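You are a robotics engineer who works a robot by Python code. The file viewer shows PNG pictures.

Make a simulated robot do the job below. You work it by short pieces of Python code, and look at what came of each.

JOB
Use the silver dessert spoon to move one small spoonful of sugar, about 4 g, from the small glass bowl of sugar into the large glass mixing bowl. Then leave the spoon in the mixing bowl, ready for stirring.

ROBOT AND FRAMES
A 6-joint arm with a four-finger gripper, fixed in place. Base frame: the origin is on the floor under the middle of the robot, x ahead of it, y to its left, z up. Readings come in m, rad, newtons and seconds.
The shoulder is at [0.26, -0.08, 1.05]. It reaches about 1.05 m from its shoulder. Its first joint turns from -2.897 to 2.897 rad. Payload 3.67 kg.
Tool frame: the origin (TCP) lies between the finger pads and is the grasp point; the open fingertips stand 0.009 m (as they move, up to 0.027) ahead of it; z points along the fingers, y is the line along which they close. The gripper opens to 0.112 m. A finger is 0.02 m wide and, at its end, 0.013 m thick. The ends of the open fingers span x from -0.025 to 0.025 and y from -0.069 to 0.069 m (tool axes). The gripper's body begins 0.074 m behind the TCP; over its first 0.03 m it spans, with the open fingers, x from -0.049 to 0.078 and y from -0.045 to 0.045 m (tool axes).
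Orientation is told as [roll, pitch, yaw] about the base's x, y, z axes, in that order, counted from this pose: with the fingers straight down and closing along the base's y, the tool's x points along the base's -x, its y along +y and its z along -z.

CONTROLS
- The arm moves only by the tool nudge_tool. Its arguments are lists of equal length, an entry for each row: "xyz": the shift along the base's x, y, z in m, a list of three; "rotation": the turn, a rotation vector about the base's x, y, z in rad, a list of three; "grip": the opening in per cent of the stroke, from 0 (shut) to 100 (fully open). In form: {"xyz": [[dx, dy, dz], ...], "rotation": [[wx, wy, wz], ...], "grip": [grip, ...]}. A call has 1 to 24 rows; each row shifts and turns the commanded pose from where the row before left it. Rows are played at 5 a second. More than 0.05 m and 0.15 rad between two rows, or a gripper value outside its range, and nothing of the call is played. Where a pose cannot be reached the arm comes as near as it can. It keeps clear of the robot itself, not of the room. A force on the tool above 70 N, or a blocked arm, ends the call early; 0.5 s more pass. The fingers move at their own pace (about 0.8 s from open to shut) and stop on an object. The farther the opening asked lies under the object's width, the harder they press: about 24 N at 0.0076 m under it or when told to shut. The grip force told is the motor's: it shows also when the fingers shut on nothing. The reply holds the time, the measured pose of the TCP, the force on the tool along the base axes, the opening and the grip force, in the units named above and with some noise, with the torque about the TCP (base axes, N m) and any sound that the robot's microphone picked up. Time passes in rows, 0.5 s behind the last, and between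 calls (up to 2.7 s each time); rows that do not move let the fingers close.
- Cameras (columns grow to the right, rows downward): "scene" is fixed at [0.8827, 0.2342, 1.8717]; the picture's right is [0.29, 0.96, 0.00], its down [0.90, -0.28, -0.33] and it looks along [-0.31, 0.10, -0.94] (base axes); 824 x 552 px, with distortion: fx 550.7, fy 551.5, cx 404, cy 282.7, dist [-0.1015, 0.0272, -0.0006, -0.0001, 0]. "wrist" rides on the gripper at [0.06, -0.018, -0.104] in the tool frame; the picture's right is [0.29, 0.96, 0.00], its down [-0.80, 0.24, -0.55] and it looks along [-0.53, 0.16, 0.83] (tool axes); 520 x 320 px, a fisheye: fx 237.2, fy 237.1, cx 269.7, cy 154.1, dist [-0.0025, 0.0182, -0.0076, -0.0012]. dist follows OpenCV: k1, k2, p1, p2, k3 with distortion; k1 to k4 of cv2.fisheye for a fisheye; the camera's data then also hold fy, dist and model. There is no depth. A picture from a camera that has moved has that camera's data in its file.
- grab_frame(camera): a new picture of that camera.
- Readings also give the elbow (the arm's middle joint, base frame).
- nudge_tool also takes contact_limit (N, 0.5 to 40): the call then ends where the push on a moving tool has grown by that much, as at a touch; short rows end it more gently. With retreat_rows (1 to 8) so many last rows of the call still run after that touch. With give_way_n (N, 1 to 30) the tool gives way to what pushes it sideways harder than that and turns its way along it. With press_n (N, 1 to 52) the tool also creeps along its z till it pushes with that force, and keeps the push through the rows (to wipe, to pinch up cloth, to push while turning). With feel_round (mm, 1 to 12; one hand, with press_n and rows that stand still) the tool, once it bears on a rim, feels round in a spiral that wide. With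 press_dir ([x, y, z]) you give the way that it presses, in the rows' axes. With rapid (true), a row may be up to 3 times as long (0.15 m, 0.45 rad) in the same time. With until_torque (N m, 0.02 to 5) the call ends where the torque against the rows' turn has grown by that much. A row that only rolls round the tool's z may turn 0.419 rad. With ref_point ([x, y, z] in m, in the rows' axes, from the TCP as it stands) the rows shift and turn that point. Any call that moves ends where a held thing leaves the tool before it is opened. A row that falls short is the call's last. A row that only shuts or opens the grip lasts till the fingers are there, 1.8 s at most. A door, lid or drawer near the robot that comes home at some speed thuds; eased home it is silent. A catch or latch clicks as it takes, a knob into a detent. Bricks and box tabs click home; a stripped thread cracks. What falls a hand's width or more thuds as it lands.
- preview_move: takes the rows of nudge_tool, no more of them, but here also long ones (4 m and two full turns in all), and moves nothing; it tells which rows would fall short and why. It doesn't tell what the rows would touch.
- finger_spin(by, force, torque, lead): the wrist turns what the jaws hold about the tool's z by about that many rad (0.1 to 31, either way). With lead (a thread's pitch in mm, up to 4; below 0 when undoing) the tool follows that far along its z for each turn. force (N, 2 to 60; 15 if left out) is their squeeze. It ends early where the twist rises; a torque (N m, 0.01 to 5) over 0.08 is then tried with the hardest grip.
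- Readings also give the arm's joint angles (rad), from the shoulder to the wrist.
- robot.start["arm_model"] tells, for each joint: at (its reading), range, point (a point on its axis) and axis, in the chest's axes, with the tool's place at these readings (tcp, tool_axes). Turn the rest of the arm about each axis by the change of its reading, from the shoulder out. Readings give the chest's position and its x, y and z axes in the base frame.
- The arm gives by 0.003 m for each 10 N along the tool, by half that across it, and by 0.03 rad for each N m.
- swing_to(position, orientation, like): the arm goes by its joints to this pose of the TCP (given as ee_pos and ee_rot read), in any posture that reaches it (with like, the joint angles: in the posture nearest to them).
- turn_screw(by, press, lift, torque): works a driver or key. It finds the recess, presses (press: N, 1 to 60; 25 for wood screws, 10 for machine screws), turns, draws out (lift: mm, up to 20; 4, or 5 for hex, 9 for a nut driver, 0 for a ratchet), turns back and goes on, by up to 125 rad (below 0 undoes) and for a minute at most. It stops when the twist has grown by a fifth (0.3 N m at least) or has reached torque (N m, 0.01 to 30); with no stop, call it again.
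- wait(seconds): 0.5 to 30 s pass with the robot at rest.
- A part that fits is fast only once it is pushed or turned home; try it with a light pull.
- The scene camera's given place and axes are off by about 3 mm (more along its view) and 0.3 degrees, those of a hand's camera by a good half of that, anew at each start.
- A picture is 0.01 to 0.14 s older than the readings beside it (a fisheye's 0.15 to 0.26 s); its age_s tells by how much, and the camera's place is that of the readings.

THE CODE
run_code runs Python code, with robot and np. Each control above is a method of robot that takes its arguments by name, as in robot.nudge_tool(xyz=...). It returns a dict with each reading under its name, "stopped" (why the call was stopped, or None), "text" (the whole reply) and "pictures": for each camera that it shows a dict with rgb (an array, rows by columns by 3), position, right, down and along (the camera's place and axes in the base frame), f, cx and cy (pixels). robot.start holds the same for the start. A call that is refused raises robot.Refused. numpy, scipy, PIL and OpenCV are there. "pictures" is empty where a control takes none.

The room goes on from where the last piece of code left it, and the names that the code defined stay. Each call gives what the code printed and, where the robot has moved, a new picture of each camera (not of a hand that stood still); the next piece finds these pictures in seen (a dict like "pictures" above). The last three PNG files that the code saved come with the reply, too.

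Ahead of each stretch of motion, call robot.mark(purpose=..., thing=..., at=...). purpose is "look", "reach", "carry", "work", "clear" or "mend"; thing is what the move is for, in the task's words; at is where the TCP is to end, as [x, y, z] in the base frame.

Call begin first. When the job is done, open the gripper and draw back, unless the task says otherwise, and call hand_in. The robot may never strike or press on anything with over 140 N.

Request:
begin()

```text
The code runs in /workdir/runs/start0.
clock: 0.0
ee_pos: [0.4133, 0.2226, 1.2617]
ee_rot: [-0.001, 0.002, -0.001]
force: [0.3, -0.8, 0.3]
wrist_torque: [0.01, 0.01, 0.01]
grip_width: 0.1118
grasp_force: 0.2
joint angles: [-1.311, -0.202, 0.0, 1.81, 0.0, 1.534, 1.311]
elbow: [0.2461, -0.1239, 1.4742]
chest position: [0.2619, 0.0005, 1.0481]
chest axes: [[1.0, -0.0002, -0.0011], [0.0002, 1.0, -0.0001], [0.0011, 0.0001, 1.0]]
at 0 s; pictures: scene, wrist
```

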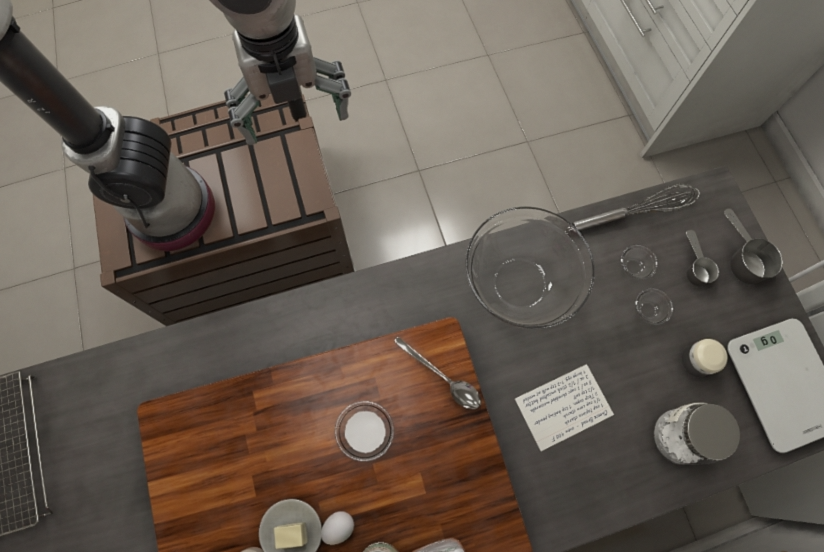

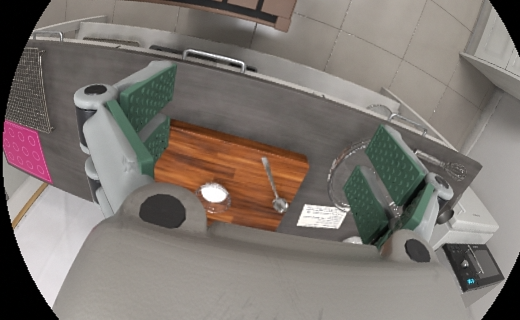

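```python
import cv2, json
from PIL import Image
S=robot.start
for k,v in S.items():
    if k!='pictures': print(k, v)
for c,p in S['pictures'].items():
    print(c,{k:(v if k!='rgb' else v.shape) for k,v in p.items()})
def crop(p,x0,y0,x1,y1,s,name):
    im=Image.fromarray(p['rgb']).crop((x0,y0,x1,y1)).resize(((x1-x0)*s,(y1-y0)*s),Image.BICUBIC)
    im.save(name)
crop(S['pictures']['scene'],320,310,520,480,6,'a.png')
crop(S['pictures']['wrist'],170,120,410,250,5,'b.png')
crop(S['pictures']['scene'],440,180,640,350,6,'c.png')
```

```text
stopped None
text clock: 0.0
ee_pos: [0.4133, 0.2226, 1.2617]
ee_rot: [-0.001, 0.002, -0.001]
force: [0.3, -0.8, 0.3]
wrist_torque: [0.01, 0.01, 0.01]
grip_width: 0.1118
grasp_force: 0.2
joint angles: [-1.311, -0.202, 0.0, 1.81, 0.0, 1.534, 1.311]
elbow: [0.2461, -0.1239, 1.4742]
chest position: [0.2619, 0.0005, 1.0481]
chest axes: [[1.0, -0.0002, -0.0011], [0.0002, 1.0, -0.0001], [0.0011, 0.0001, 1.0]]
clock 0.0
ee_pos [0.4133, 0.2226, 1.2617]
ee_rot [-0.001, 0.002, -0.001]
force [0.3, -0.8, 0.3]
wrist_torque [0.01, 0.01, 0.01]
grip_width 0.1118
grasp_force 0.2
joint angles [-1.311, -0.202, 0.0, 1.81, 0.0, 1.534, 1.311]
elbow [0.2461, -0.1239, 1.4742]
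chest position [0.2619, 0.0005, 1.0481]
chest axes [[1.0, -0.0002, -0.0011], [0.0002, 1.0, -0.0001], [0.0011, 0.0001, 1.0]]
arm_model {'at': [-1.31109, -0.20228, 0.0, 1.81026, 0.00035, 1.53327, 1.31161], 'range': [[-2.86234, 2.86234], [-1.46608, 2.05949], [0.0, 0.0], [0.03491, 2.56563], [-2.86234, 2.86234], [-2.00713, 2.00713], [-3.00197, 3.00197]], 'point': [[-0.001, -0.0801, -0.149], [-0.0012, -0.0801, 0.001], [-0.0079, -0.1048, 0.1256], [-0.0134, -0.1245, 0.4244], [0.0178, -0.0069, 0.46], [0.1501, 0.2224, 0.4506], [0.1501, 0.2224, 0.3806]], 'axis': [[0.0011, 0.0001, -1.0], [-0.9665, 0.2567, -0.0011], [0.0, 0.0, 0.0], [-0.9665, 0.2567, -0.0011], [0.2566, 0.9658, -0.0369], [-0.9665, 0.2567, -0.0007], [0.0008, 0.0004, -1.0]], 'slides': [False, False, False, False, False, False, False], 'tcp': [0.1503, 0.2225, 0.2141], 'tool_axes': [[-1.0, 0.0004, -0.0008], [0.0004, 1.0, 0.0004], [0.0008, 0.0004, -1.0]]}
scene {'position': array([0.8827, 0.2342, 1.8717]), 'right': array([0.291 , 0.9567, 0.    ]), 'down': array([ 0.904 , -0.275 , -0.3272]), 'along': array([-0.3131,  0.0952, -0.9449]), 'f': 550.7, 'cx': 404.0, 'cy': 282.7, 'fy': 551.5, 'dist': array([-1.015e-01,  2.720e-02, -6.000e-04, -1.000e-04,  0.000e+00]), 'model': 'radial', 'age_s': 0.047, 'rgb': (552, 824, 3)}
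wrist {'position': array([0.3546, 0.2033, 1.3658]), 'right': array([-0.2871,  0.9579,  0.0014]), 'down': array([0.7988, 0.2387, 0.5522]), 'along': array([ 0.5287,  0.1597, -0.8337]), 'f': 237.2, 'cx': 269.7, 'cy': 154.1, 'fy': 237.1, 'dist': array([-0.0025,  0.0182, -0.0076, -0.0012]), 'model': 'fisheye', 'age_s': 0.191, 'rgb': (320, 520, 3)}
at 0 s; pictures: a.png, b.png, c.png
```

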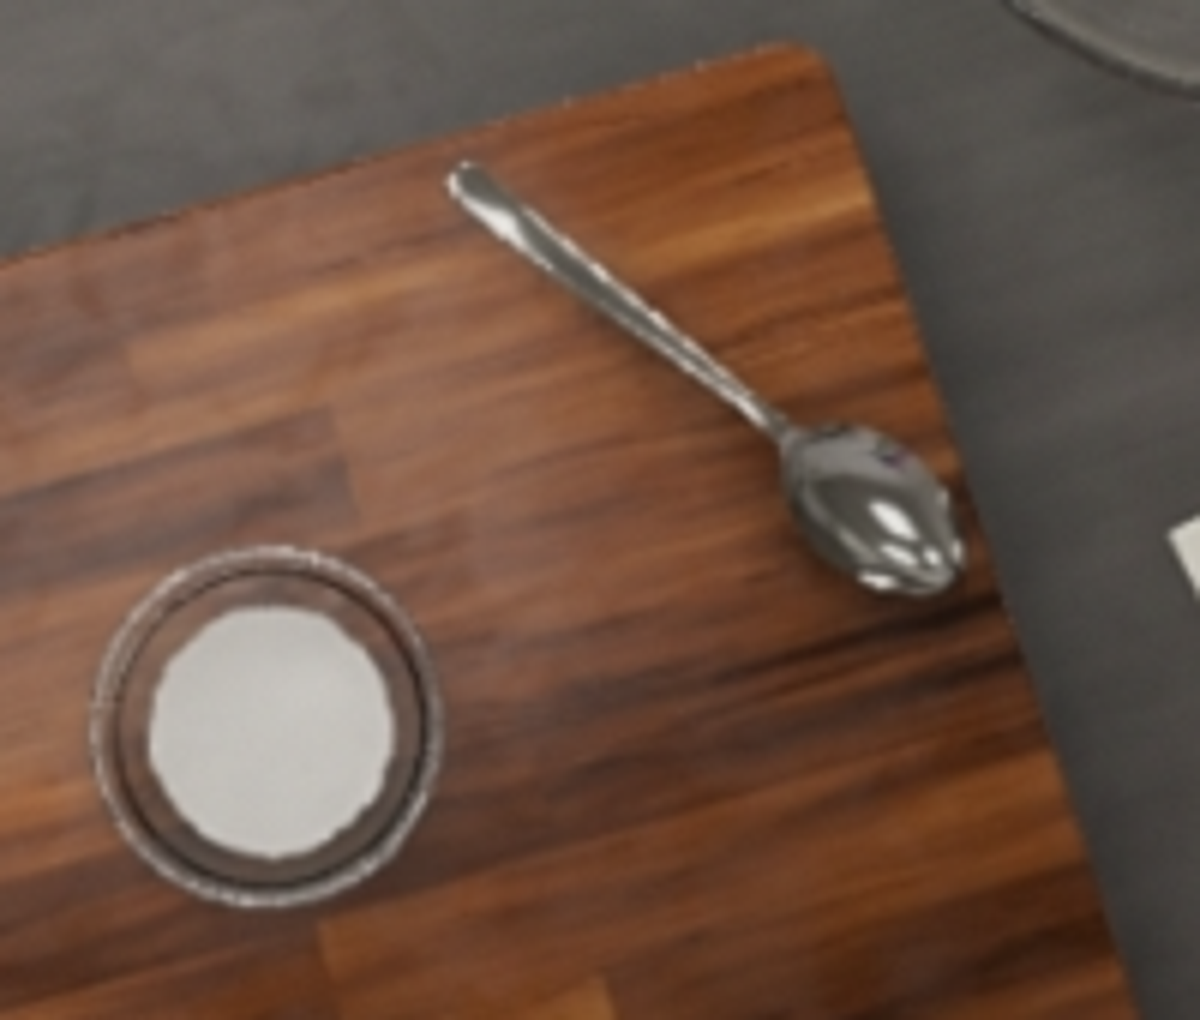

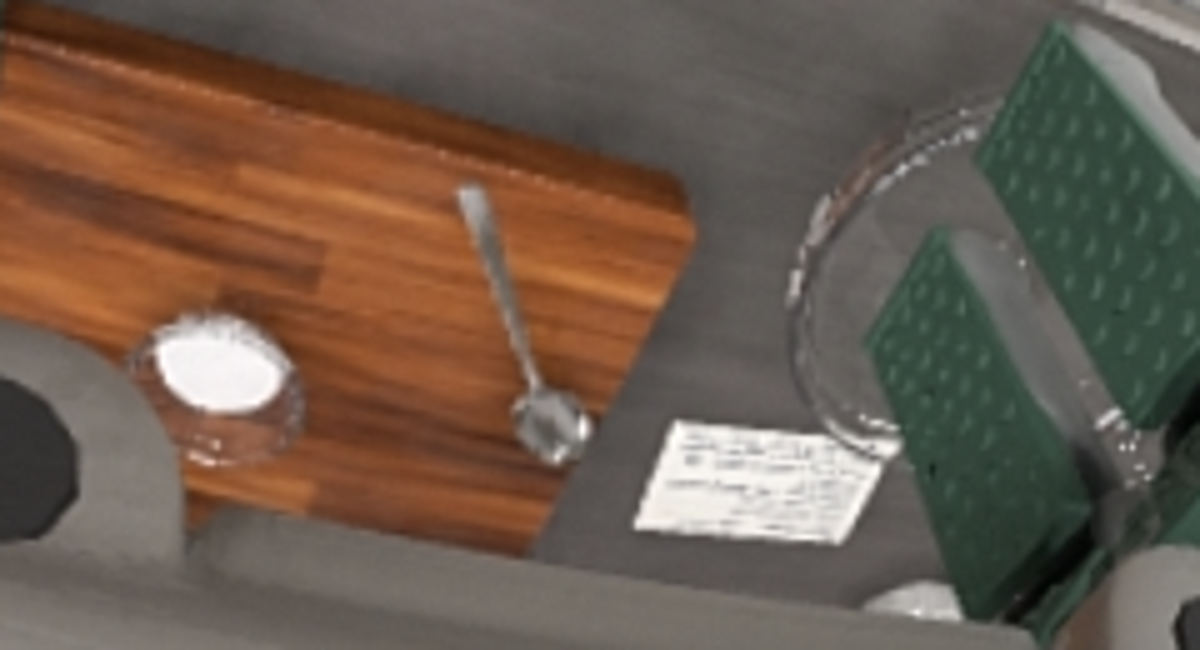

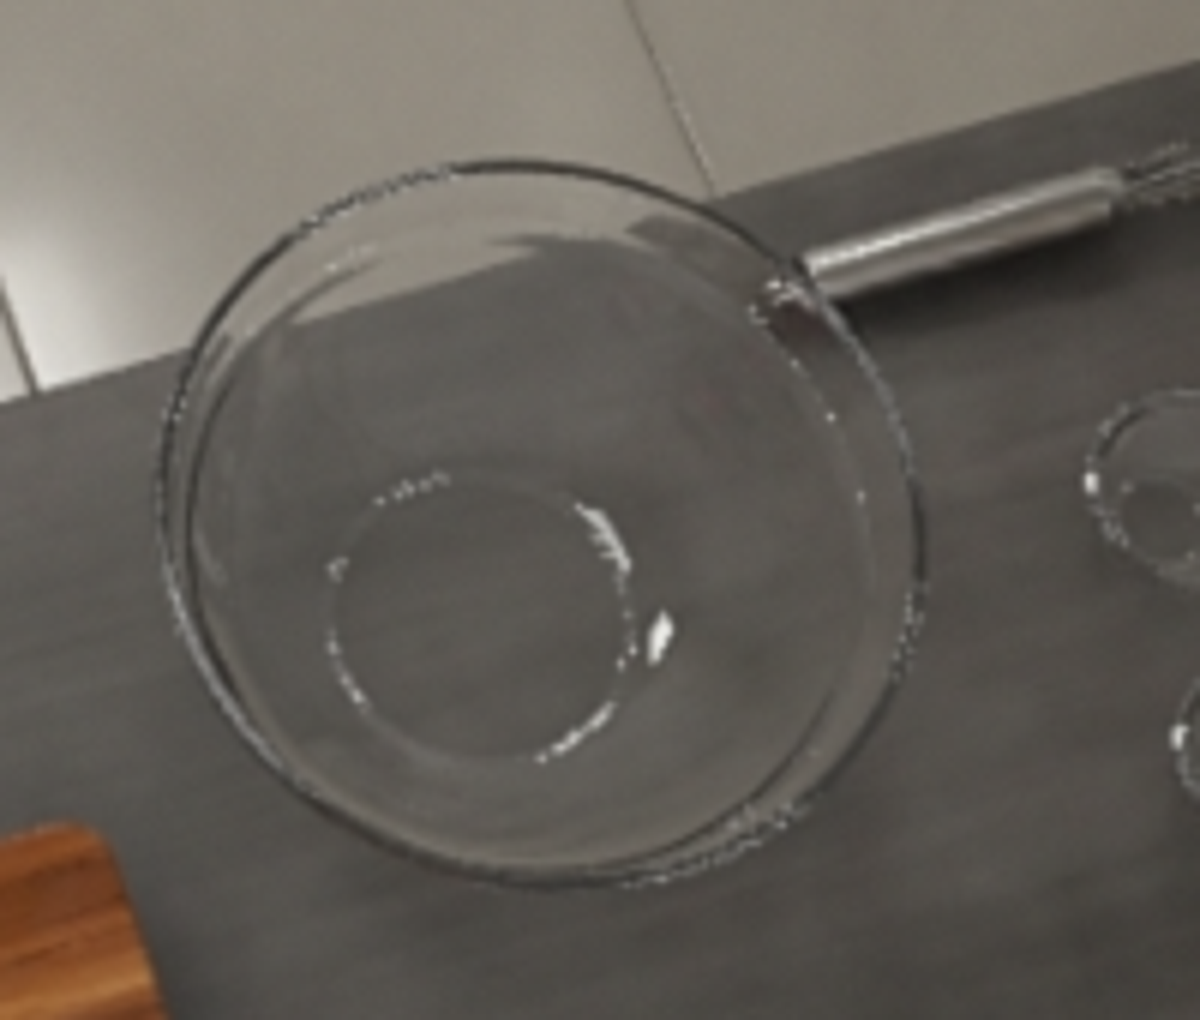

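```python
from scipy.spatial.transform import Rotation as Rot
from scipy.optimize import least_squares
def Kof(p): return np.array([[p['f'],0,p['cx']],[0,p['fy'],p['cy']],[0,0,1.]])
def Rc(p): return np.array([p['right'],p['down'],p['along']]).T
def ray(p,uv):
    uv=np.array(uv,float).reshape(-1,1,2)
    if p['model']=='fisheye': n=cv2.fisheye.undistortPoints(uv,Kof(p),np.array(p['dist']))
    else: n=cv2.undistortPoints(uv,Kof(p),np.array(p['dist']))
    n=np.c_[n.reshape(-1,2),np.ones(len(n))]@Rc(p).T
    n/=np.linalg.norm(n,axis=1)[:,None]
    return n.squeeze()
def proj(p,P):
    P=(np.array(P,float).reshape(-1,3)-p['position'])@Rc(p)
    if p['model']=='fisheye':
        r=np.hypot(P[:,0],P[:,1]);th=np.arctan2(r,P[:,2]);k=p['dist']
        td=th*(1+k[0]*th**2+k[1]*th**4+k[2]*th**6+k[3]*th**8)
        uv=np.c_[p['f']*td*P[:,0]/r+p['cx'],p['fy']*td*P[:,1]/r+p['cy']]
    else: uv=cv2.projectPoints(P.reshape(-1,1,3),np.zeros(3),np.zeros(3),Kof(p),np.array(p['dist']))[0]
    return uv.reshape(-1,2).squeeze()
def onz(p,uv,z):
    d=np.atleast_2d(ray(p,uv));return (p['position']+d*((z-p['position'][2])/d[:,2])[:,None]).squeeze()
def tri(obs):
    A=np.zeros((3,3));b=np.zeros(3)
    for p,uv in obs:
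        d=ray(p,uv);M=np.eye(3)-np.outer(d,d);A+=M;b+=M@p['position']
    X=np.linalg.solve(A,b)
    return X,[np.round(proj(p,X)-uv,1) for p,uv in obs]
def avg(cam,n=8):
    ps=[robot.grab_frame(camera=cam)['pictures'][cam] for _ in range(n)]
    p=dict(ps[-1]);p['rgb']=np.mean([q['rgb'] for q in ps],0).round().astype(np.uint8)
    for k in('position','right','down','along'): p[k]=np.mean([q[k] for q in ps],0)
    return p
np.set_printoptions(precision=4,suppress=True,linewidth=160)
s0=avg('scene');w0=avg('wrist')
print(w0['position'],w0['along'])
A=lambda X,Y:np.array([320+X/6-.5,310+Y/6-.5])
B=lambda X,Y:np.array([170+X/5-.5,120+Y/5-.5])
for n,a,b in [('hend',A(455,168),B(470,186)),('neck',A(783,432),B(537,388)),('tip',A(947,584),B(562,464)),('sugar',A(272,731),B(221,372)),('plank1',A(333,405),B(326,243)),('plank2',A(355,520),B(316,290)),('plank3',A(318,925),B(316,484)),('plank4',A(128,345),B(238,166)),
   ('paper1',(515,399),B(676,421)),('paper2',(541,450),B(634,528)),('paper3',(613,414),B(840,544))]:
    print(n,tri([(s0,a),(w0,b)]))
crop(s0,320,310,520,480,6,'a.png')
crop(w0,180,140,310,230,9,'b.png')
crop(w0,0,0,520,320,3,'c.png')
```

```text
[0.3546 0.2033 1.3658] [ 0.5287  0.1597 -0.8337]
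hend (array([0.6579, 0.2831, 0.9048]), [array([-1.7,  0.7]), array([1.4, 0.3])])
neck (array([0.7635, 0.3502, 0.9162]), [array([-2. ,  1.1]), array([1.5, 0.3])])
tip (array([0.8185, 0.3823, 0.914 ]), [array([-1.7,  1. ]), array([1.2, 0.2])])
sugar (array([0.8012, 0.1869, 0.9177]), [array([-1.7,  0.5]), array([1.1, 0.2])])
plank1 (array([0.7146, 0.2266, 0.8997]), [array([-2.8,  0.9]), array([2. , 0.4])])
plank2 (array([0.7484, 0.2257, 0.8966]), [array([-1.6,  0.5]), array([1.1, 0.2])])
plank3 (array([0.8527, 0.2179, 0.9396]), [array([16.6, -7.6]), array([-10.7,  -1.1])])
plank4 (array([0.6802, 0.1749, 0.9025]), [array([-2. ,  0.5]), array([1.5, 0.3])])
paper1 (array([0.8223, 0.4613, 0.8557]), [array([-2. ,  1.3]), array([1.4, 0.2])])
paper2 (array([0.9219, 0.4726, 0.8601]), [array([-2.7,  1.7]), array([1.7, 0.3])])
paper3 (array([0.9039, 0.6218, 0.8617]), [array([-2.4,  2. ]), array([1.6, 0.3])])
at 0 s; pictures: a.png, b.png, c.png
```

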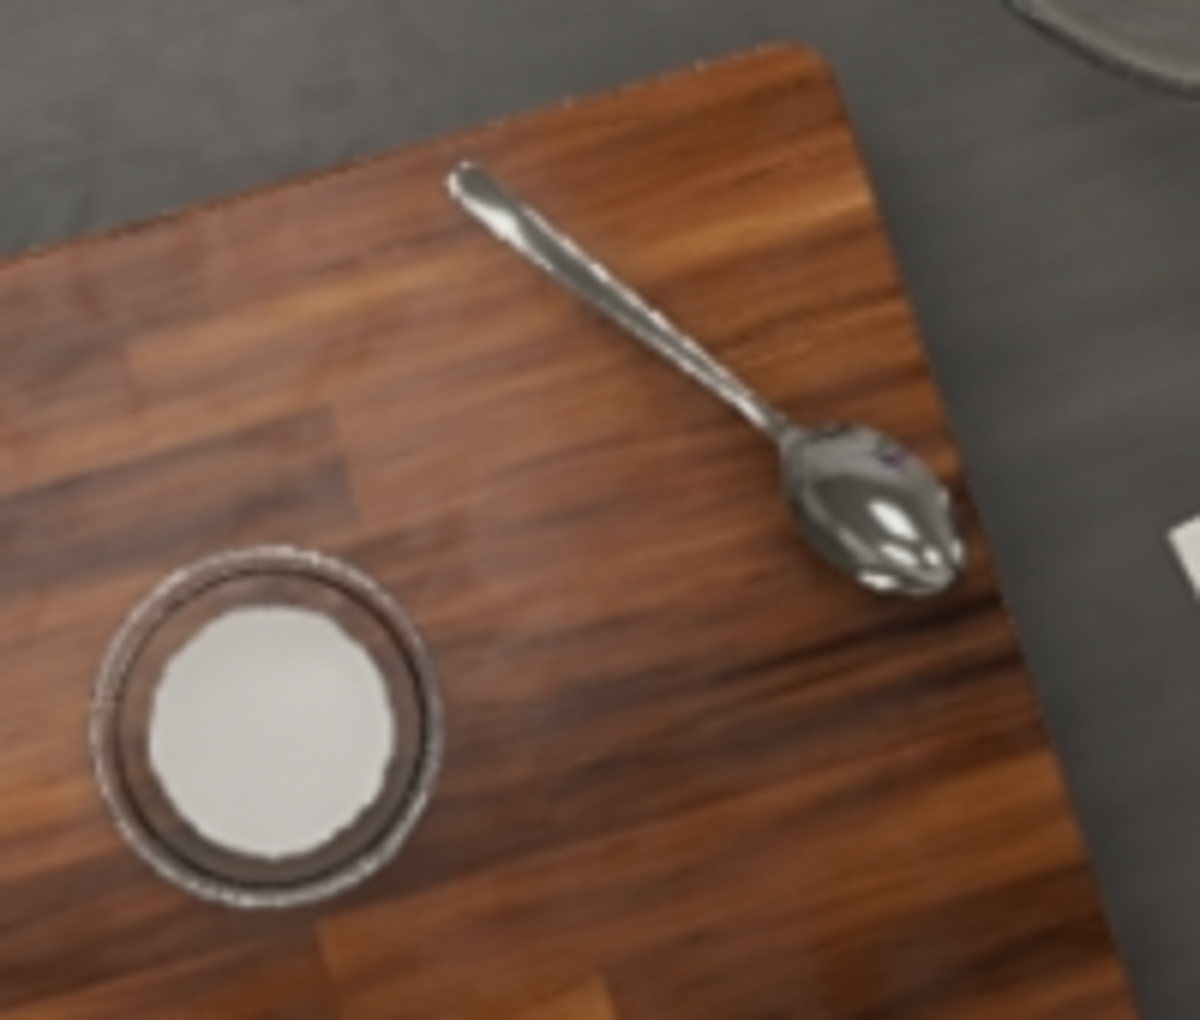

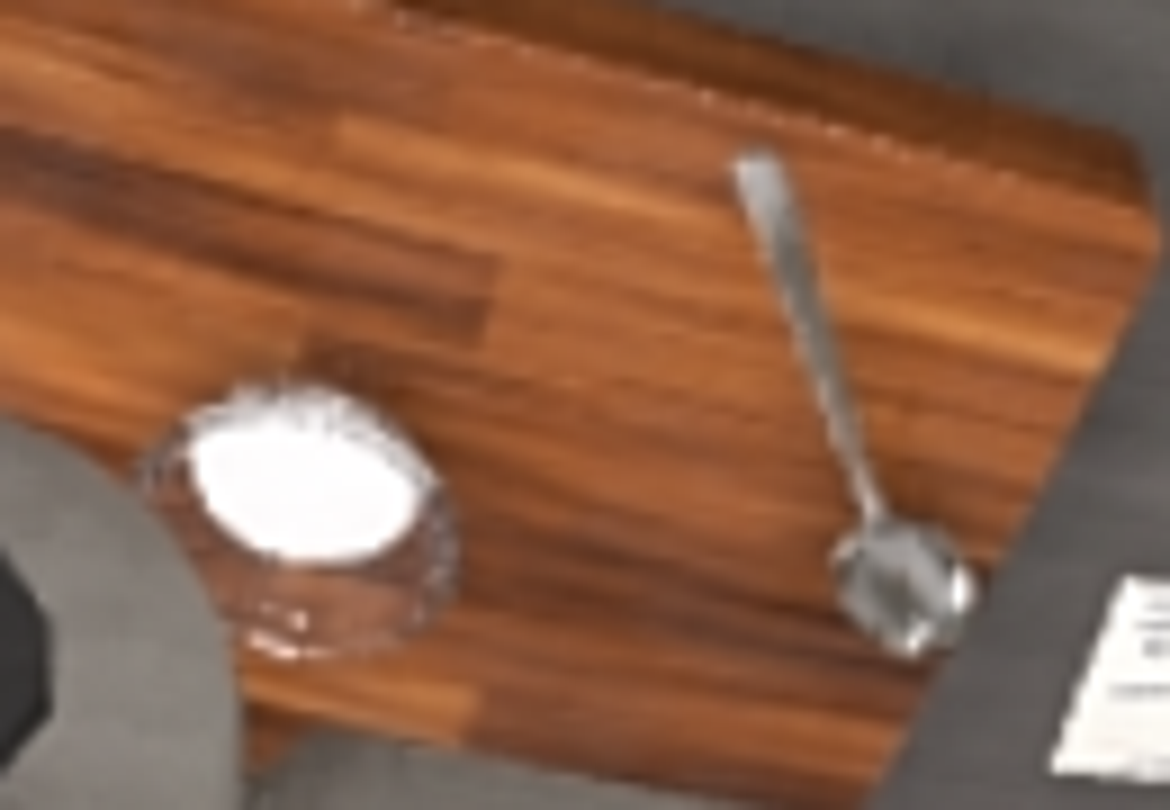

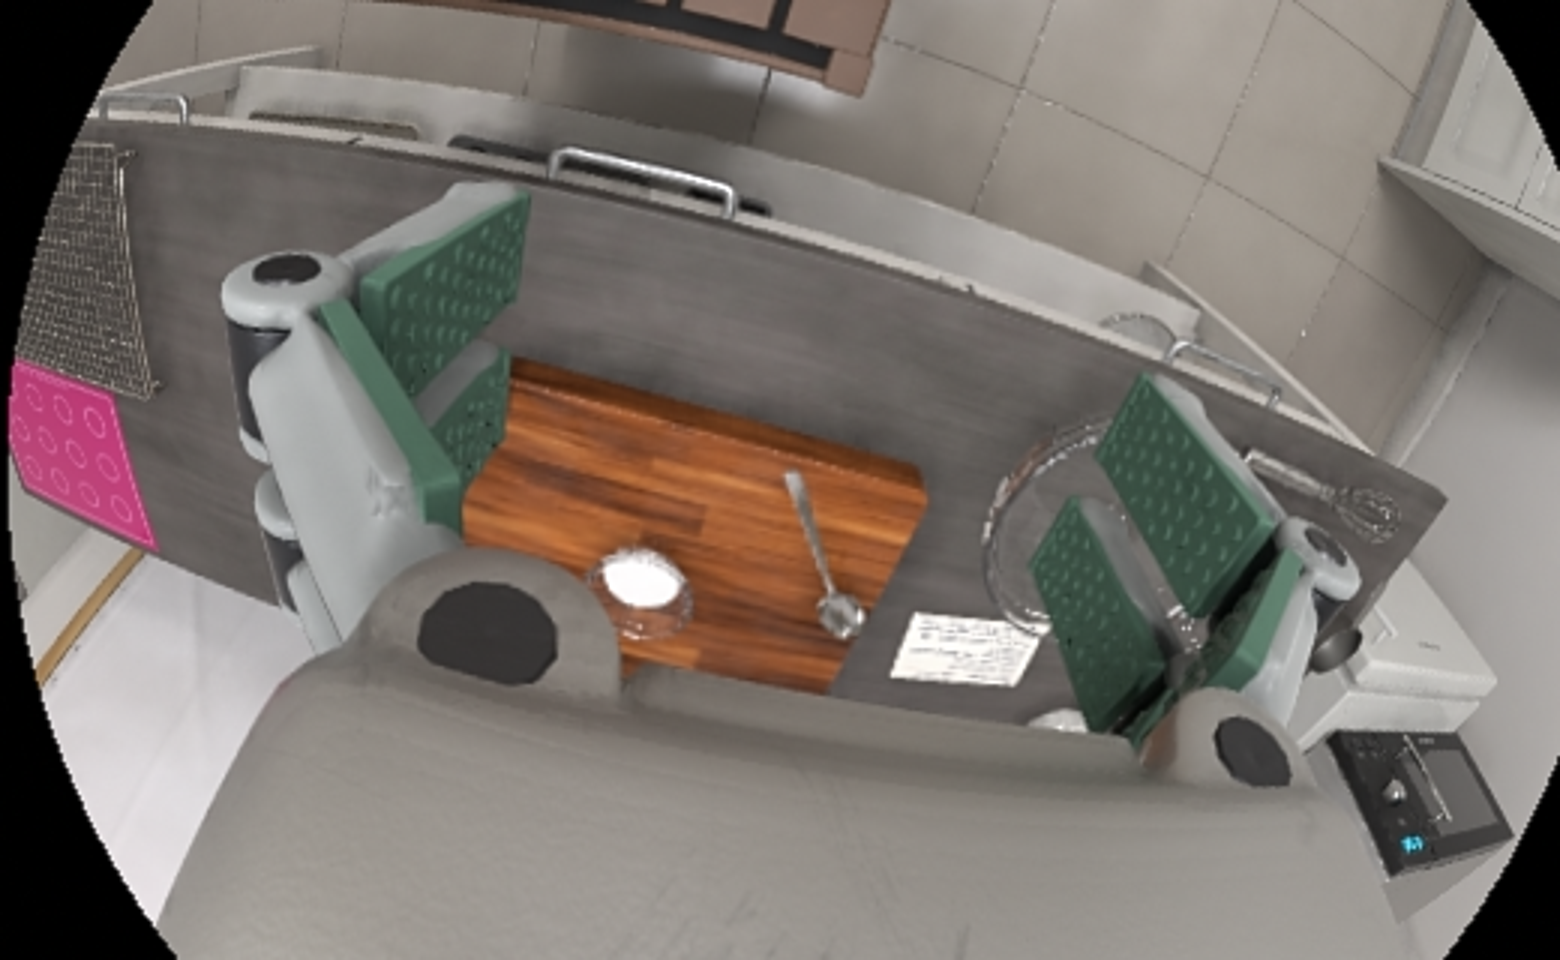

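```python
R0=np.diag([-1.,1,-1])
def Rof(rpy): return Rot.from_euler('xyz',rpy).as_matrix()@R0
am=S['arm_model'];CH=np.array(S['chest position']);CA=np.array(S['chest axes']).T
def fk(q,pts=False):
    R=np.eye(3);t=np.zeros(3);PP=[]
    for i in range(7):
        a=np.array(am['axis'][i]);p=np.array(am['point'][i]);PP.append(CH+CA@(R@p+t))
        if np.linalg.norm(a)<.5: continue
        Ri=Rot.from_rotvec(a/np.linalg.norm(a)*(q[i]-am['at'][i])).as_matrix()
        t=R@(p-Ri@p)+t;R=R@Ri
    P=CH+CA@(R@np.array(am['tcp'])+t);RR=CA@R@np.array(am['tool_axes']).T
    return (P,RR,PP) if pts else (P,RR)
idx=[0,1,3,4,5,6]
def ik(P,R,q0):
    def f(x):
        q=np.zeros(7);q[idx]=x;p,r=fk(q)
        return np.r_[p-P,0.2*Rot.from_matrix(r@R.T).as_rotvec()]
    r=least_squares(f,np.array(q0)[idx]);q=np.zeros(7);q[idx]=r.x
    return q,np.linalg.norm(r.fun)
q0=np.array(S['joint angles']);d2r=np.pi/180
print('grasp',ik([.70,.31,.93],Rof([0,-.1,.55]),q0))
for name,tip in(('sugar',[.80,.187,.905]),('mix',[.63,.55,.90])):
  for yaw in(-60,-30,32,60,80,100,120):
    q=q0
    for pit in(0,30,50,65):
        R=Rof([0,pit*d2r,yaw*d2r]);P=np.array(tip)-R@np.array([-.135,0,.02])
        q,e=ik(P,R,q)
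        if pit in(0,50,65):print(name,yaw,pit,q.round(2),round(e,4))
C=lambda X,Y:np.array([440+X/6-.5,180+Y/6-.5])
D=lambda X,Y:np.array([180+X/9-.5,140+Y/9-.5])
def fitcirc(obs,x0):
    def f(x):
        return np.concatenate([np.linalg.norm(np.atleast_2d(onz(p,uv,x[2]))[:,:2]-x[:2],axis=1)-x[3] for p,uv in obs])
    r=least_squares(f,x0);return r.x,np.abs(r.fun).max()
mixS=[C(*a) for a in[(500,157),(300,225),(190,355),(156,510),(200,680),(330,820),(570,890),(800,815),(900,680),(928,540),(890,385),(800,262),(660,185)]]
mixW=[B(*a) for a in[(990,92),(900,128),(820,200),(787,310),(800,400),(850,452),(890,460)]]
print('mix',fitcirc([(s0,mixS),(w0,mixW)],[.63,.55,.96,.1]))
sugS=[A(*a) for a in[(270,545),(150,593),(89,725),(140,858),(260,911),(390,855),(444,725),(390,595)]]
sugW=[D(*a) for a in[(140,480),(460,545),(420,625),(320,660),(250,645)]]
print('sug',fitcirc([(s0,sugS),(w0,sugW)],[.8,.19,.94,.05]))
print(onz(s0,[C(330,615),C(632,625),C(480,472),C(490,765)],.865))
```

```text
grasp (array([-0.8554,  0.5481,  0.    ,  1.7729, -0.0453,  0.7256,  0.3378]), np.float64(5.7226459420269e-09))
sugar -60 0 [-0.8   0.64  0.    1.61 -0.    0.9   1.84] 0.0
sugar -60 50 [-0.35  0.66  0.    1.4   0.88  1.38  1.09] 0.0
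sugar -60 65 [-0.23  0.74  0.    1.33  1.05  1.59  1.  ] 0.0
sugar -30 0 [-0.8   0.51  0.    1.85 -0.    0.78  1.32] 0.0
sugar -30 50 [-0.4   0.77  0.    1.22  0.67  1.74  0.84] 0.0
sugar -30 65 [-0.32  0.92  0.    0.99  0.84  2.01  0.89] 0.0
sugar 32 0 [-0.58  0.38  0.    2.08 -0.    0.68  0.02] 0.0
sugar 32 50 [-0.57  0.87  0.    1.13  0.01  2.02  0.01] 0.0
sugar 32 65 [-0.57  1.13  0.    0.71  0.02  2.44  0.02] 0.0
sugar 60 0 [-0.45  0.43  0.    2.   -0.    0.72 -0.6 ] 0.0
sugar 60 50 [-0.64  0.82  0.    1.28 -0.32  1.86 -0.36] 0.0
sugar 60 65 [-0.67  1.02  0.    0.99 -0.42  2.19 -0.42] 0.0
sugar 80 0 [-0.38  0.5   0.    1.87 -0.    0.77 -1.01] 0.0
sugar 80 50 [-0.68  0.76  0.    1.43 -0.53  1.67 -0.57] 0.0
sugar 80 65 [-0.73  0.91  0.    1.25 -0.64  1.94 -0.58] 0.0
sugar 100 0 [-0.35  0.58  0.    1.71 -0.    0.84 -1.39] 0.0
sugar 100 50 [-0.7   0.68  0.    1.6  -0.73  1.44 -0.72] 0.0
sugar 100 65 [-0.78  0.79  0.    1.51 -0.85  1.67 -0.66] 0.0
sugar 120 0 [-0.35  0.68  0.    1.54 -0.    0.93 -1.74] 0.0
sugar 120 50 [-0.71  0.6   0.    1.77 -0.94  1.2  -0.83] 0.0
sugar 120 65 [-0.8   0.67  0.    1.77 -1.08  1.41 -0.68] 0.0
mix -60 0 [-1.27  1.34  0.    0.2  -0.    1.58  2.32] 0.0035
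mix -60 50 [-0.97  1.8   0.   -1.    0.78  1.78  2.42] 0.0
mix -60 65 [-0.86  1.91  0.   -1.15  1.03  1.67  2.43] 0.0
mix -30 0 [-1.32  0.97  0.    0.97 -0.    1.2   1.84] 0.0
mix -30 50 [-0.95  0.97  0.    0.81  0.87  1.51  1.35] 0.0
mix -30 65 [-0.85  1.05  0.    0.73  1.1   1.66  1.3 ] 0.0
mix 32 0 [-1.26  0.66  0.    1.59 -0.    0.9   0.7 ] 0.0
mix 32 50 [-1.04  1.32  0.    0.11  0.58  2.36  0.79] 0.0264
mix 32 65 [-0.97  1.35  0.    0.07  0.85  2.44  0.98] 0.0747
mix 60 0 [-1.16  0.62  0.    1.66 -0.    0.86  0.11] 0.0
mix 60 50 [-1.13  1.31  0.    0.19  0.08  2.41  0.11] 0.0347
mix 60 65 [-1.13  1.33  0.    0.19  0.07  2.52  0.11] 0.0921
mix 80 0 [-1.08  0.64  0.    1.62 -0.    0.88 -0.32] 0.0
mix 80 50 [-1.18  1.32  0.    0.24 -0.29  2.34 -0.36] 0.0267
mix 80 65 [-1.22  1.35  0.    0.27 -0.47  2.42 -0.48] 0.077
mix 100 0 [-1.01  0.7   0.    1.51 -0.    0.93 -0.73] 0.0
mix 100 50 [-1.21  1.33  0.    0.28 -0.54  2.22 -0.73] 0.0104
mix 100 65 [-1.26  1.37  0.    0.31 -0.77  2.27 -0.83] 0.0486
mix 120 0 [-0.97  0.79  0.    1.33 -0.    1.02 -1.13] 0.0
mix 120 50 [-1.23  1.15  0.    0.68 -0.66  1.89 -0.89] 0.0
mix 120 65 [-1.28  1.38  0.    0.33 -0.93  2.12 -1.05] 0.0145
mix (array([0.6122, 0.5499, 0.9511, 0.1207]), np.float64(0.010441440763215529))
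sug (array([0.8012, 0.1873, 0.9398, 0.0486]), np.float64(0.004847361978409001))
[[0.5989 0.5041 0.865 ]
 [0.6308 0.5973 0.865 ]
 [0.5665 0.5687 0.865 ]
 [0.6615 0.5359 0.865 ]]
at 0 s; pictures: none, as the robot has not moved
```

```python
last=S
cmdP=np.array(S['ee_pos']);cmdR=Rof(S['ee_rot']);cmdG=100.
def play(poses,grips=None,**kw):
    global last,cmdP,cmdR,cmdG
    xyz=[];rot=[];P,R=cmdP,cmdR
    for p,r in poses:
        xyz.append((np.array(p)-P).tolist());rot.append(Rot.from_matrix(r@R.T).as_rotvec().tolist());P,R=np.array(p),r
    if grips is None: grips=[cmdG]*len(poses)
    if kw.pop('preview',False):
        print(robot.preview_move(xyz=xyz,rotation=rot,grip=[float(g) for g in grips])['text']);return
    last=robot.nudge_tool(xyz=xyz,rotation=rot,grip=[float(g) for g in grips],**kw)
    cmdG=grips[-1]
    if last['stopped']: cmdP=np.array(last['ee_pos']);cmdR=Rof(last['ee_rot'])
    else: cmdP,cmdR=P,R
    print(last['text']);return last
def ease(n): 
    t=np.arange(1,n+1)/n;return 0.5*(3*t**2-2*t**3)+0.5*(0.5-0.5*np.cos(np.pi*t))
def line(P1,R1,n,P0=None,Rs=None,e=True):
    P0=cmdP if P0 is None else np.array(P0);Rs=cmdR if Rs is None else Rs
    w=Rot.from_matrix(R1@Rs.T).as_rotvec()
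    return [(P0+(np.array(P1)-P0)*t,Rot.from_rotvec(w*t).as_matrix()@Rs) for t in (ease(n) if e else np.arange(1,n+1)/n)]
robot.mark(purpose='reach',thing='silver dessert spoon',at=[.703,.311,.93])
play(line([.645,.285,1.05],Rof([0,-.05,.48]),11),list(np.linspace(95,40,11)))
s1=avg('scene');w1=avg('wrist');r1=last
crop(w1,0,0,520,320,3,'a.png')
```

```text
clock: 3.3
ee_pos: [0.6446, 0.2845, 1.0504]
ee_rot: [0.002, -0.048, 0.48]
force: [-0.4, 0.2, 0.5]
wrist_torque: [-0.01, 0.02, 0.0]
grip_width: 0.0444
grasp_force: 0.0
joint angles: [-0.901, 0.305, 0.0, 1.792, -0.023, 0.997, 0.435]
elbow: [0.3633, 0.05, 1.4427]
joints allow a turn about the tool's z of: [2.443, -3.316]
chest position: [0.2623, -0.0002, 1.0494]
chest axes: [[1.0, 0.0, -0.0014], [0.0, 1.0, -0.0005], [0.0014, 0.0005, 1.0]]
at 3 s; pictures: scene, wrist, a.png
```

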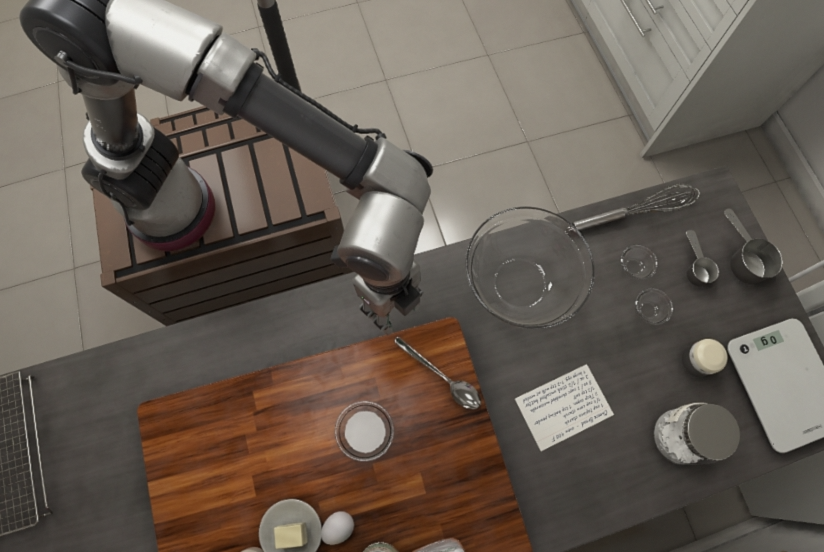

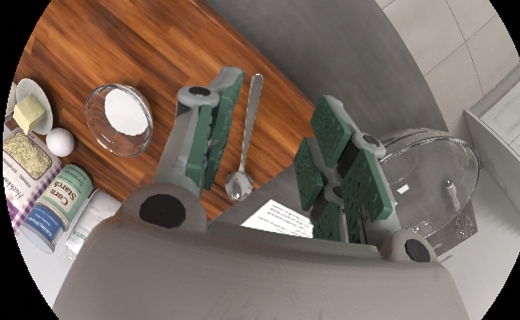

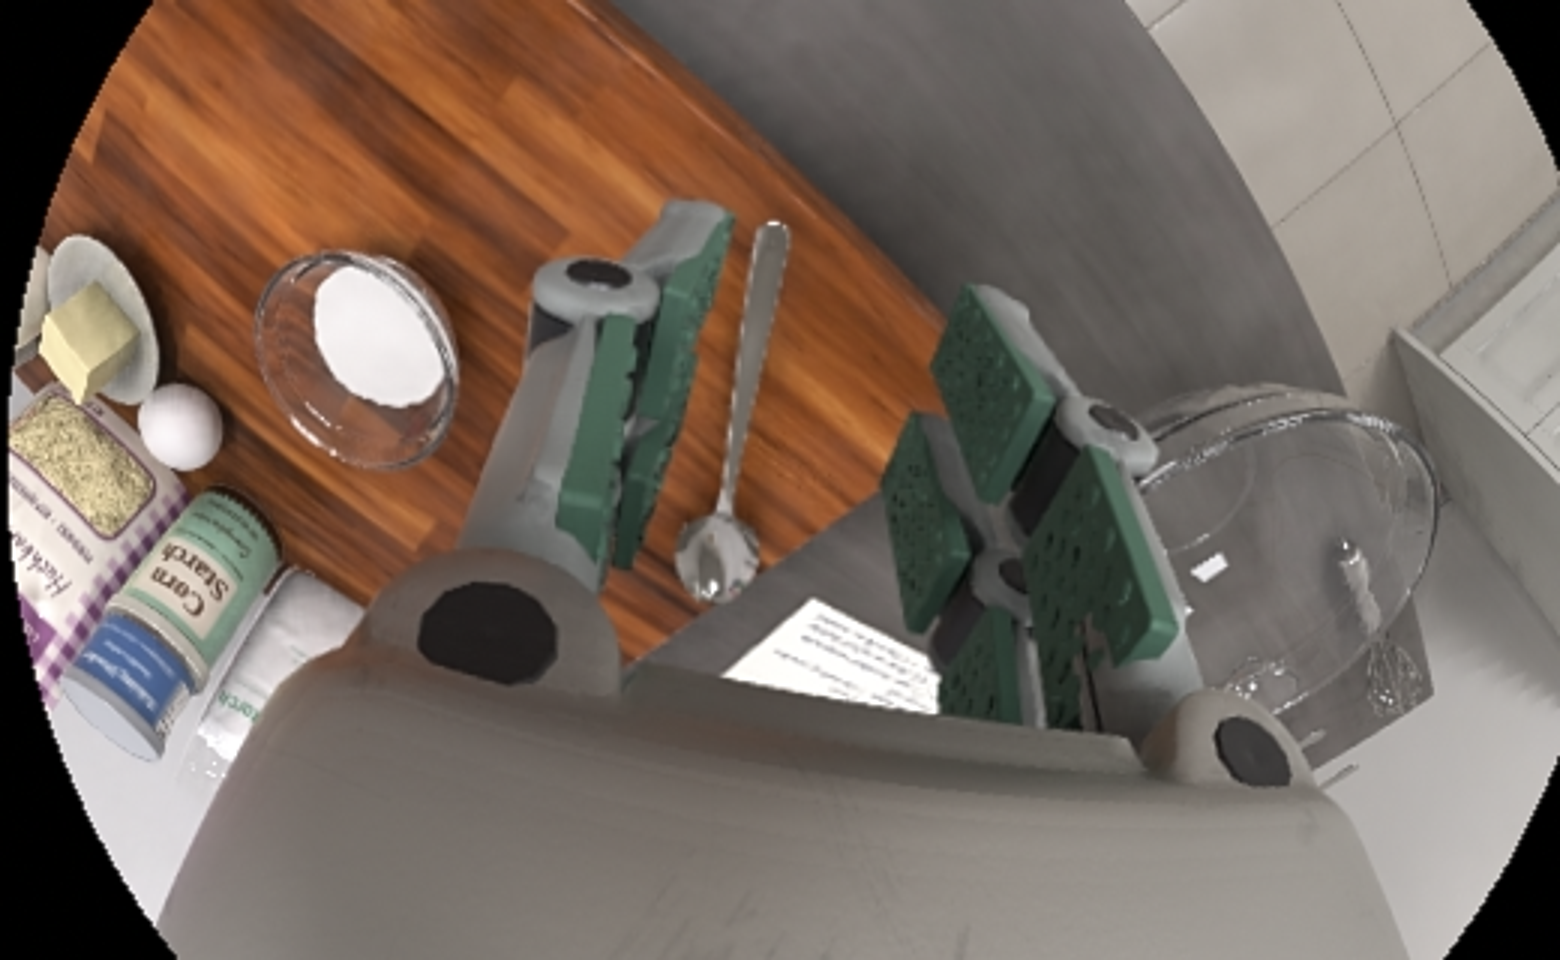

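```python
from scipy.ndimage import map_coordinates, gaussian_filter
def ortho(p,z,x0=.63,x1=.93,y0=.02,y1=.42,res=.001):
    X,Y=np.meshgrid(np.arange(x0,x1,res),np.arange(y0,y1,res),indexing='ij')
    uv=proj(p,np.c_[X.ravel(),Y.ravel(),np.full(X.size,z)]).astype(np.float32)
    return cv2.remap(p['rgb'],uv[:,0].reshape(X.shape),uv[:,1].reshape(X.shape),cv2.INTER_CUBIC)
o=[ortho(p,.90) for p in(s0,w0,w1)]
Image.fromarray(np.hstack(o)).resize((1800,450)).save('a.png')
crop(w1,70,70,170,170,10,'b.png')
crop(w1,200,60,300,210,7,'c.png')
print(w1['position'],w1['along'])
```

```text
[0.5949 0.2382 1.1505] [ 0.4324  0.4062 -0.805 ]
at 3 s; pictures: a.png, b.png, c.png
```

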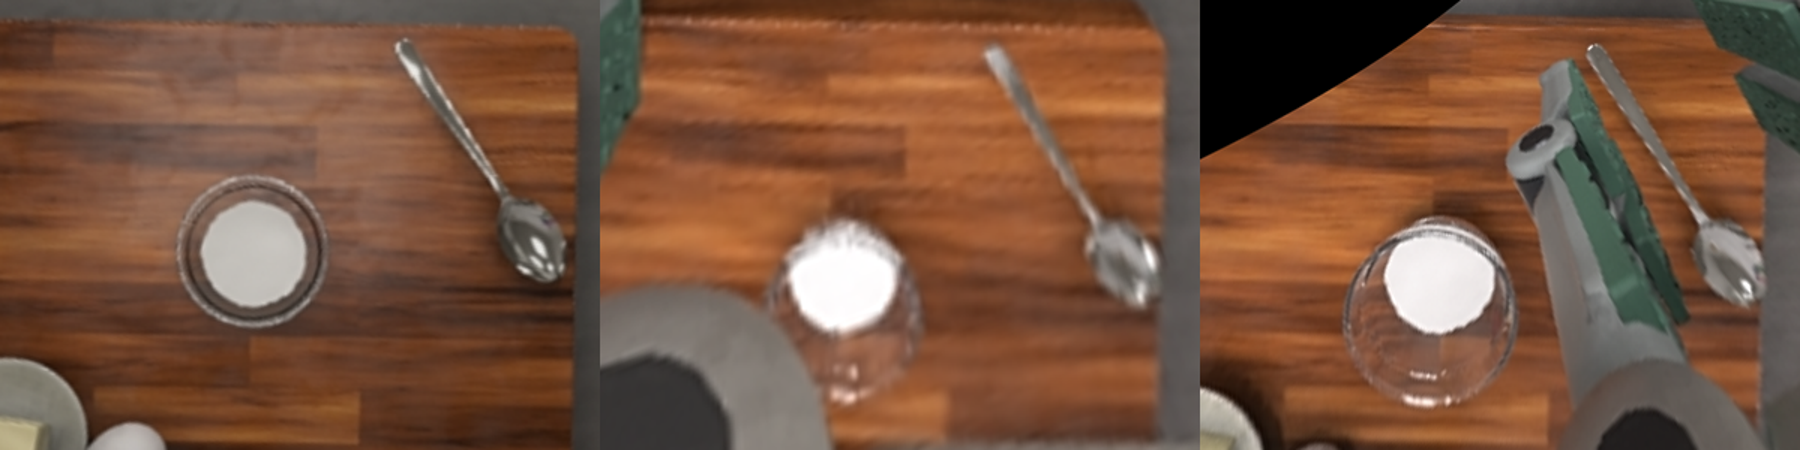

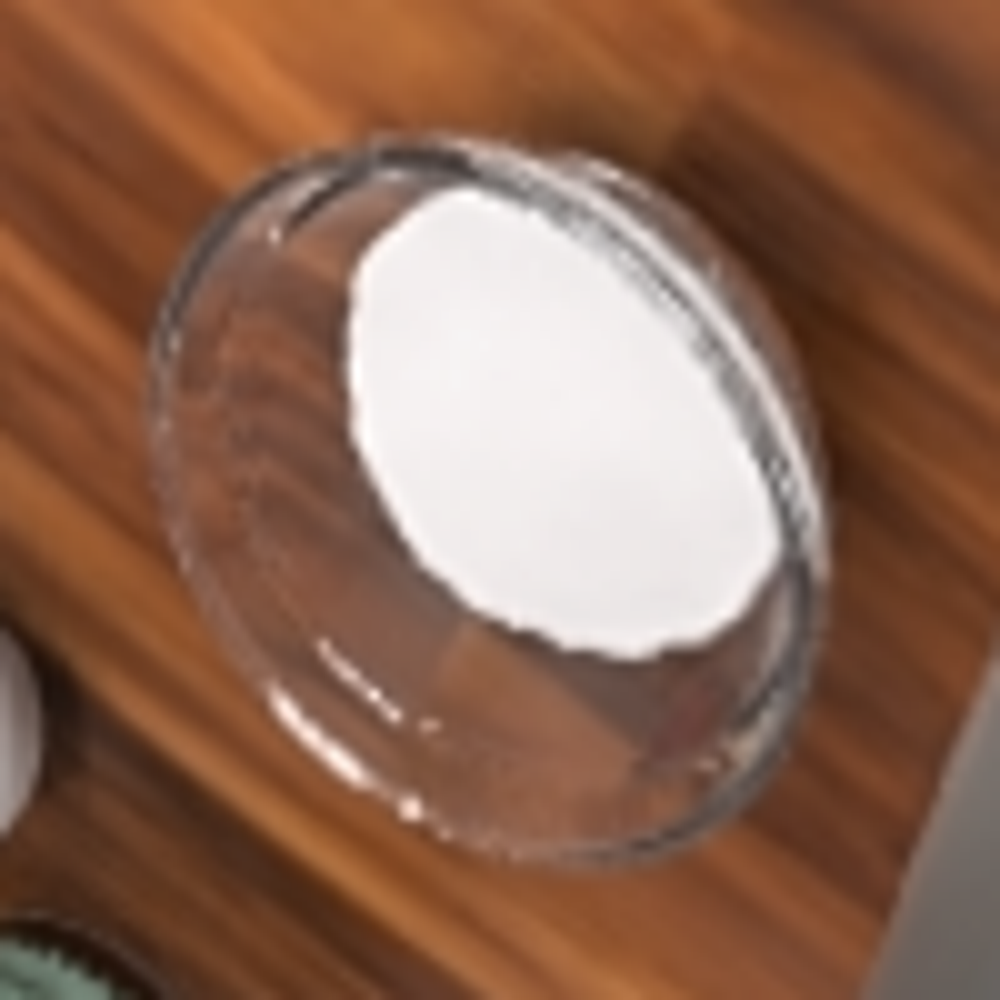

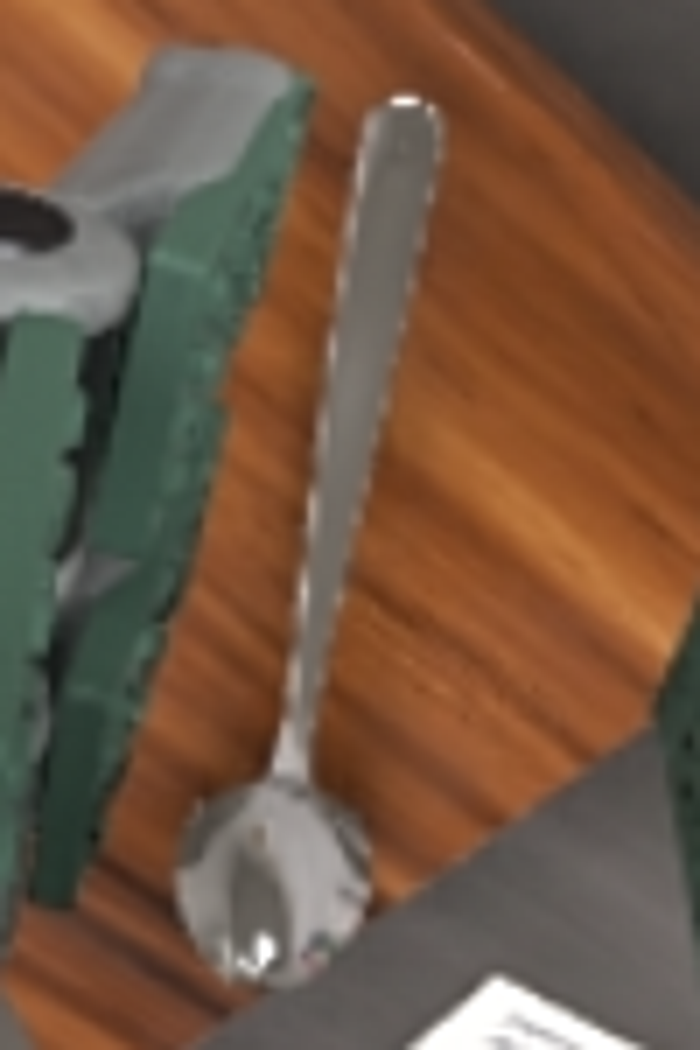

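```python
from scipy.ndimage import binary_erosion
def corr(p,x):
    q=dict(p);R=Rc(p);u,_,vt=np.linalg.svd(R);R=u@vt
    k=x[0:6] if p['model']!='fisheye' else x[6:12]
    q['position']=p['position']+R@k[:3];R2=R@Rot.from_rotvec(k[3:]).as_matrix()
    q['right'],q['down'],q['along']=R2.T;return q
EX=(.64,.98,-.16,.41)
def hp(p,z):
    o=ortho(p,z,*EX).astype(float)
    m=(o[...,0]>1.35*o[...,2]+8)&(o[...,0]>1.25*o[...,1])
    X,Y=np.meshgrid(np.arange(EX[0],EX[1],.001),np.arange(EX[2],EX[3],.001),indexing='ij')
    for zz in(.90,.92,.945):
        k=(zz-p['position'][2])/(z-p['position'][2])
        m&=np.hypot(p['position'][0]+(X-p['position'][0])*k-.801,p['position'][1]+(Y-p['position'][1])*k-.187)>.054
    m=binary_erosion(m,iterations=3)
    g=np.log(o[...,0]+5)
    G=lambda s:gaussian_filter(g*m,s)/(gaussian_filter(m*1.,s)+1e-6)
    return (G(1.5)-G(7))*m,m
def matches(pa,pb,z,x,H=16,Sx=9):
    qa,qb=corr(pa,x),corr(pb,x);a,ma=hp(qa,z);b,mb=hp(qb,z);out=[]
    for i in range(H+Sx,a.shape[0]-H-Sx,14):
        for j in range(H+Sx,a.shape[1]-H-Sx,14):
            if ma[i-H:i+H,j-H:j+H].mean()<.98 or mb[i-H-2:i+H+2,j-H-2:j+H+2].mean()<.98: continue
            r=cv2.matchTemplate(b[i-H-Sx:i+H+Sx,j-H-Sx:j+H+Sx].astype('f'),a[i-H:i+H,j-H:j+H].astype('f'),cv2.TM_CCOEFF_NORMED)
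            u,v=np.unravel_index(r.argmax(),r.shape)
            if r.max()<.85 or min(u,v)<1 or max(u,v)>2*Sx-1: continue
            cu=2*r[u,v]-r[u-1,v]-r[u+1,v];cv=2*r[u,v]-r[u,v-1]-r[u,v+1]
            if cv<.006: continue
            du=u-Sx+(r[u+1,v]-r[u-1,v])/2/cu;dv=v-Sx+(r[u,v+1]-r[u,v-1])/2/cv
            Pa=np.array([EX[0]+i*.001,EX[2]+j*.001,z]);Pb=Pa+[du*.001,dv*.001,0]
            out.append((proj(qa,Pa),proj(qb,Pb)))
    return np.array(out)
sig=np.r_[.003,.003,.005,[.005]*3,.0017,.0017,.0025,[.003]*3]
def BA(pairs,x,extra=None):
    M=[(a,b,matches(a,b,x[12],x)) for a,b in pairs];print([len(m[2]) for m in M]);M=[m for m in M if len(m[2])>1]
    def f(x):
        r=[((onz(corr(a,x),m[:,0],x[12])-onz(corr(b,x),m[:,1],x[12]))[:,:2]/[.0007,.0012]).ravel() for a,b,m in M]
        return np.concatenate(r+[x[:12]/sig]+([extra(x)] if extra else []))
    r=least_squares(f,x,loss='soft_l1',x_scale=.001)
    print(r.x,np.sqrt(np.mean(r.fun**2)));print(np.sqrt(np.diag(np.linalg.inv(r.jac.T@r.jac))));return r.x
cal=np.r_[np.zeros(12),.90]
for _ in range(2): cal=BA([(s0,w0),(s0,w1),(w0,w1)],cal)
cs,c0,c1=[corr(p,cal) for p in(s0,w0,w1)]
E=lambda X,Y:np.array([200+X/7-.5,60+Y/7-.5]);F=lambda X,Y:np.array([70+X/10-.5,70+Y/10-.5])
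for n,a,b,c in [('hend',A(453,167),D(752,150),E(408,96)),('neck',A(787,436),D(877,522),E(291,778)),('tip',A(949,586),D(920,657),E(262,988))]:
    print(n,tri([(cs,a),(c0,b),(c1,c)]))
sug1=[F(*a) for a in[(420,128),(250,180),(160,310),(143,420),(185,590),(270,715),(410,822),(600,872),(740,810),(820,670),(832,570)]]
print('rim',fitcirc([(cs,sugS),(c1,sug1)],[.8,.19,.94,.05]))
suS=[A(*a) for a in[(270,605),(185,645),(150,730),(185,820),(270,858),(360,820),(396,735),(365,650)]]
su1=[F(*a) for a in[(440,195),(360,255),(345,360),(365,475),(420,565),(520,632),(630,660),(730,625),(778,560)]]
print('sugar',fitcirc([(cs,suS),(c1,su1)],[.8,.19,.92,.035]))
crop(w1,370,110,490,250,8,'a.png')
```

```text
[26, 30, 17]
[-0.002   0.0005  0.006  -0.0017 -0.0024  0.0028  0.0015  0.0004 -0.001  -0.0019  0.0007 -0.0027  0.9023] 0.4965568259244995
[0.0032 0.0026 0.0041 0.0029 0.0032 0.0032 0.0016 0.0015 0.0023 0.0012 0.0017 0.0027 0.0025]
[25, 32, 19]
[-0.0014  0.0006  0.0072 -0.0013 -0.0031  0.0038  0.0017  0.0003 -0.0013 -0.0018  0.0013 -0.002   0.9024] 0.37740046143422945
[0.003  0.0027 0.0041 0.0029 0.0031 0.0032 0.0017 0.0015 0.0024 0.0012 0.0017 0.0026 0.0026]
hend (array([0.6573, 0.2806, 0.906 ]), [array([-0.1,  0.2]), array([-0.1,  0.1]), array([0.8, 0. ])])
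neck (array([0.7637, 0.3492, 0.9193]), [array([ 0.2, -0.1]), array([-0.,  0.]), array([-0.2, -0.1])])
tip (array([0.8166, 0.3813, 0.9172]), [array([ 0.8, -0.9]), array([ 0.3, -0.3]), array([-2. , -0.2])])
rim (array([0.7998, 0.1857, 0.9434, 0.0492]), np.float64(0.002232146716420795))
sugar (array([0.7997, 0.1853, 0.9185, 0.0343]), np.float64(0.0009558697091203924))
at 3 s; pictures: a.png
```

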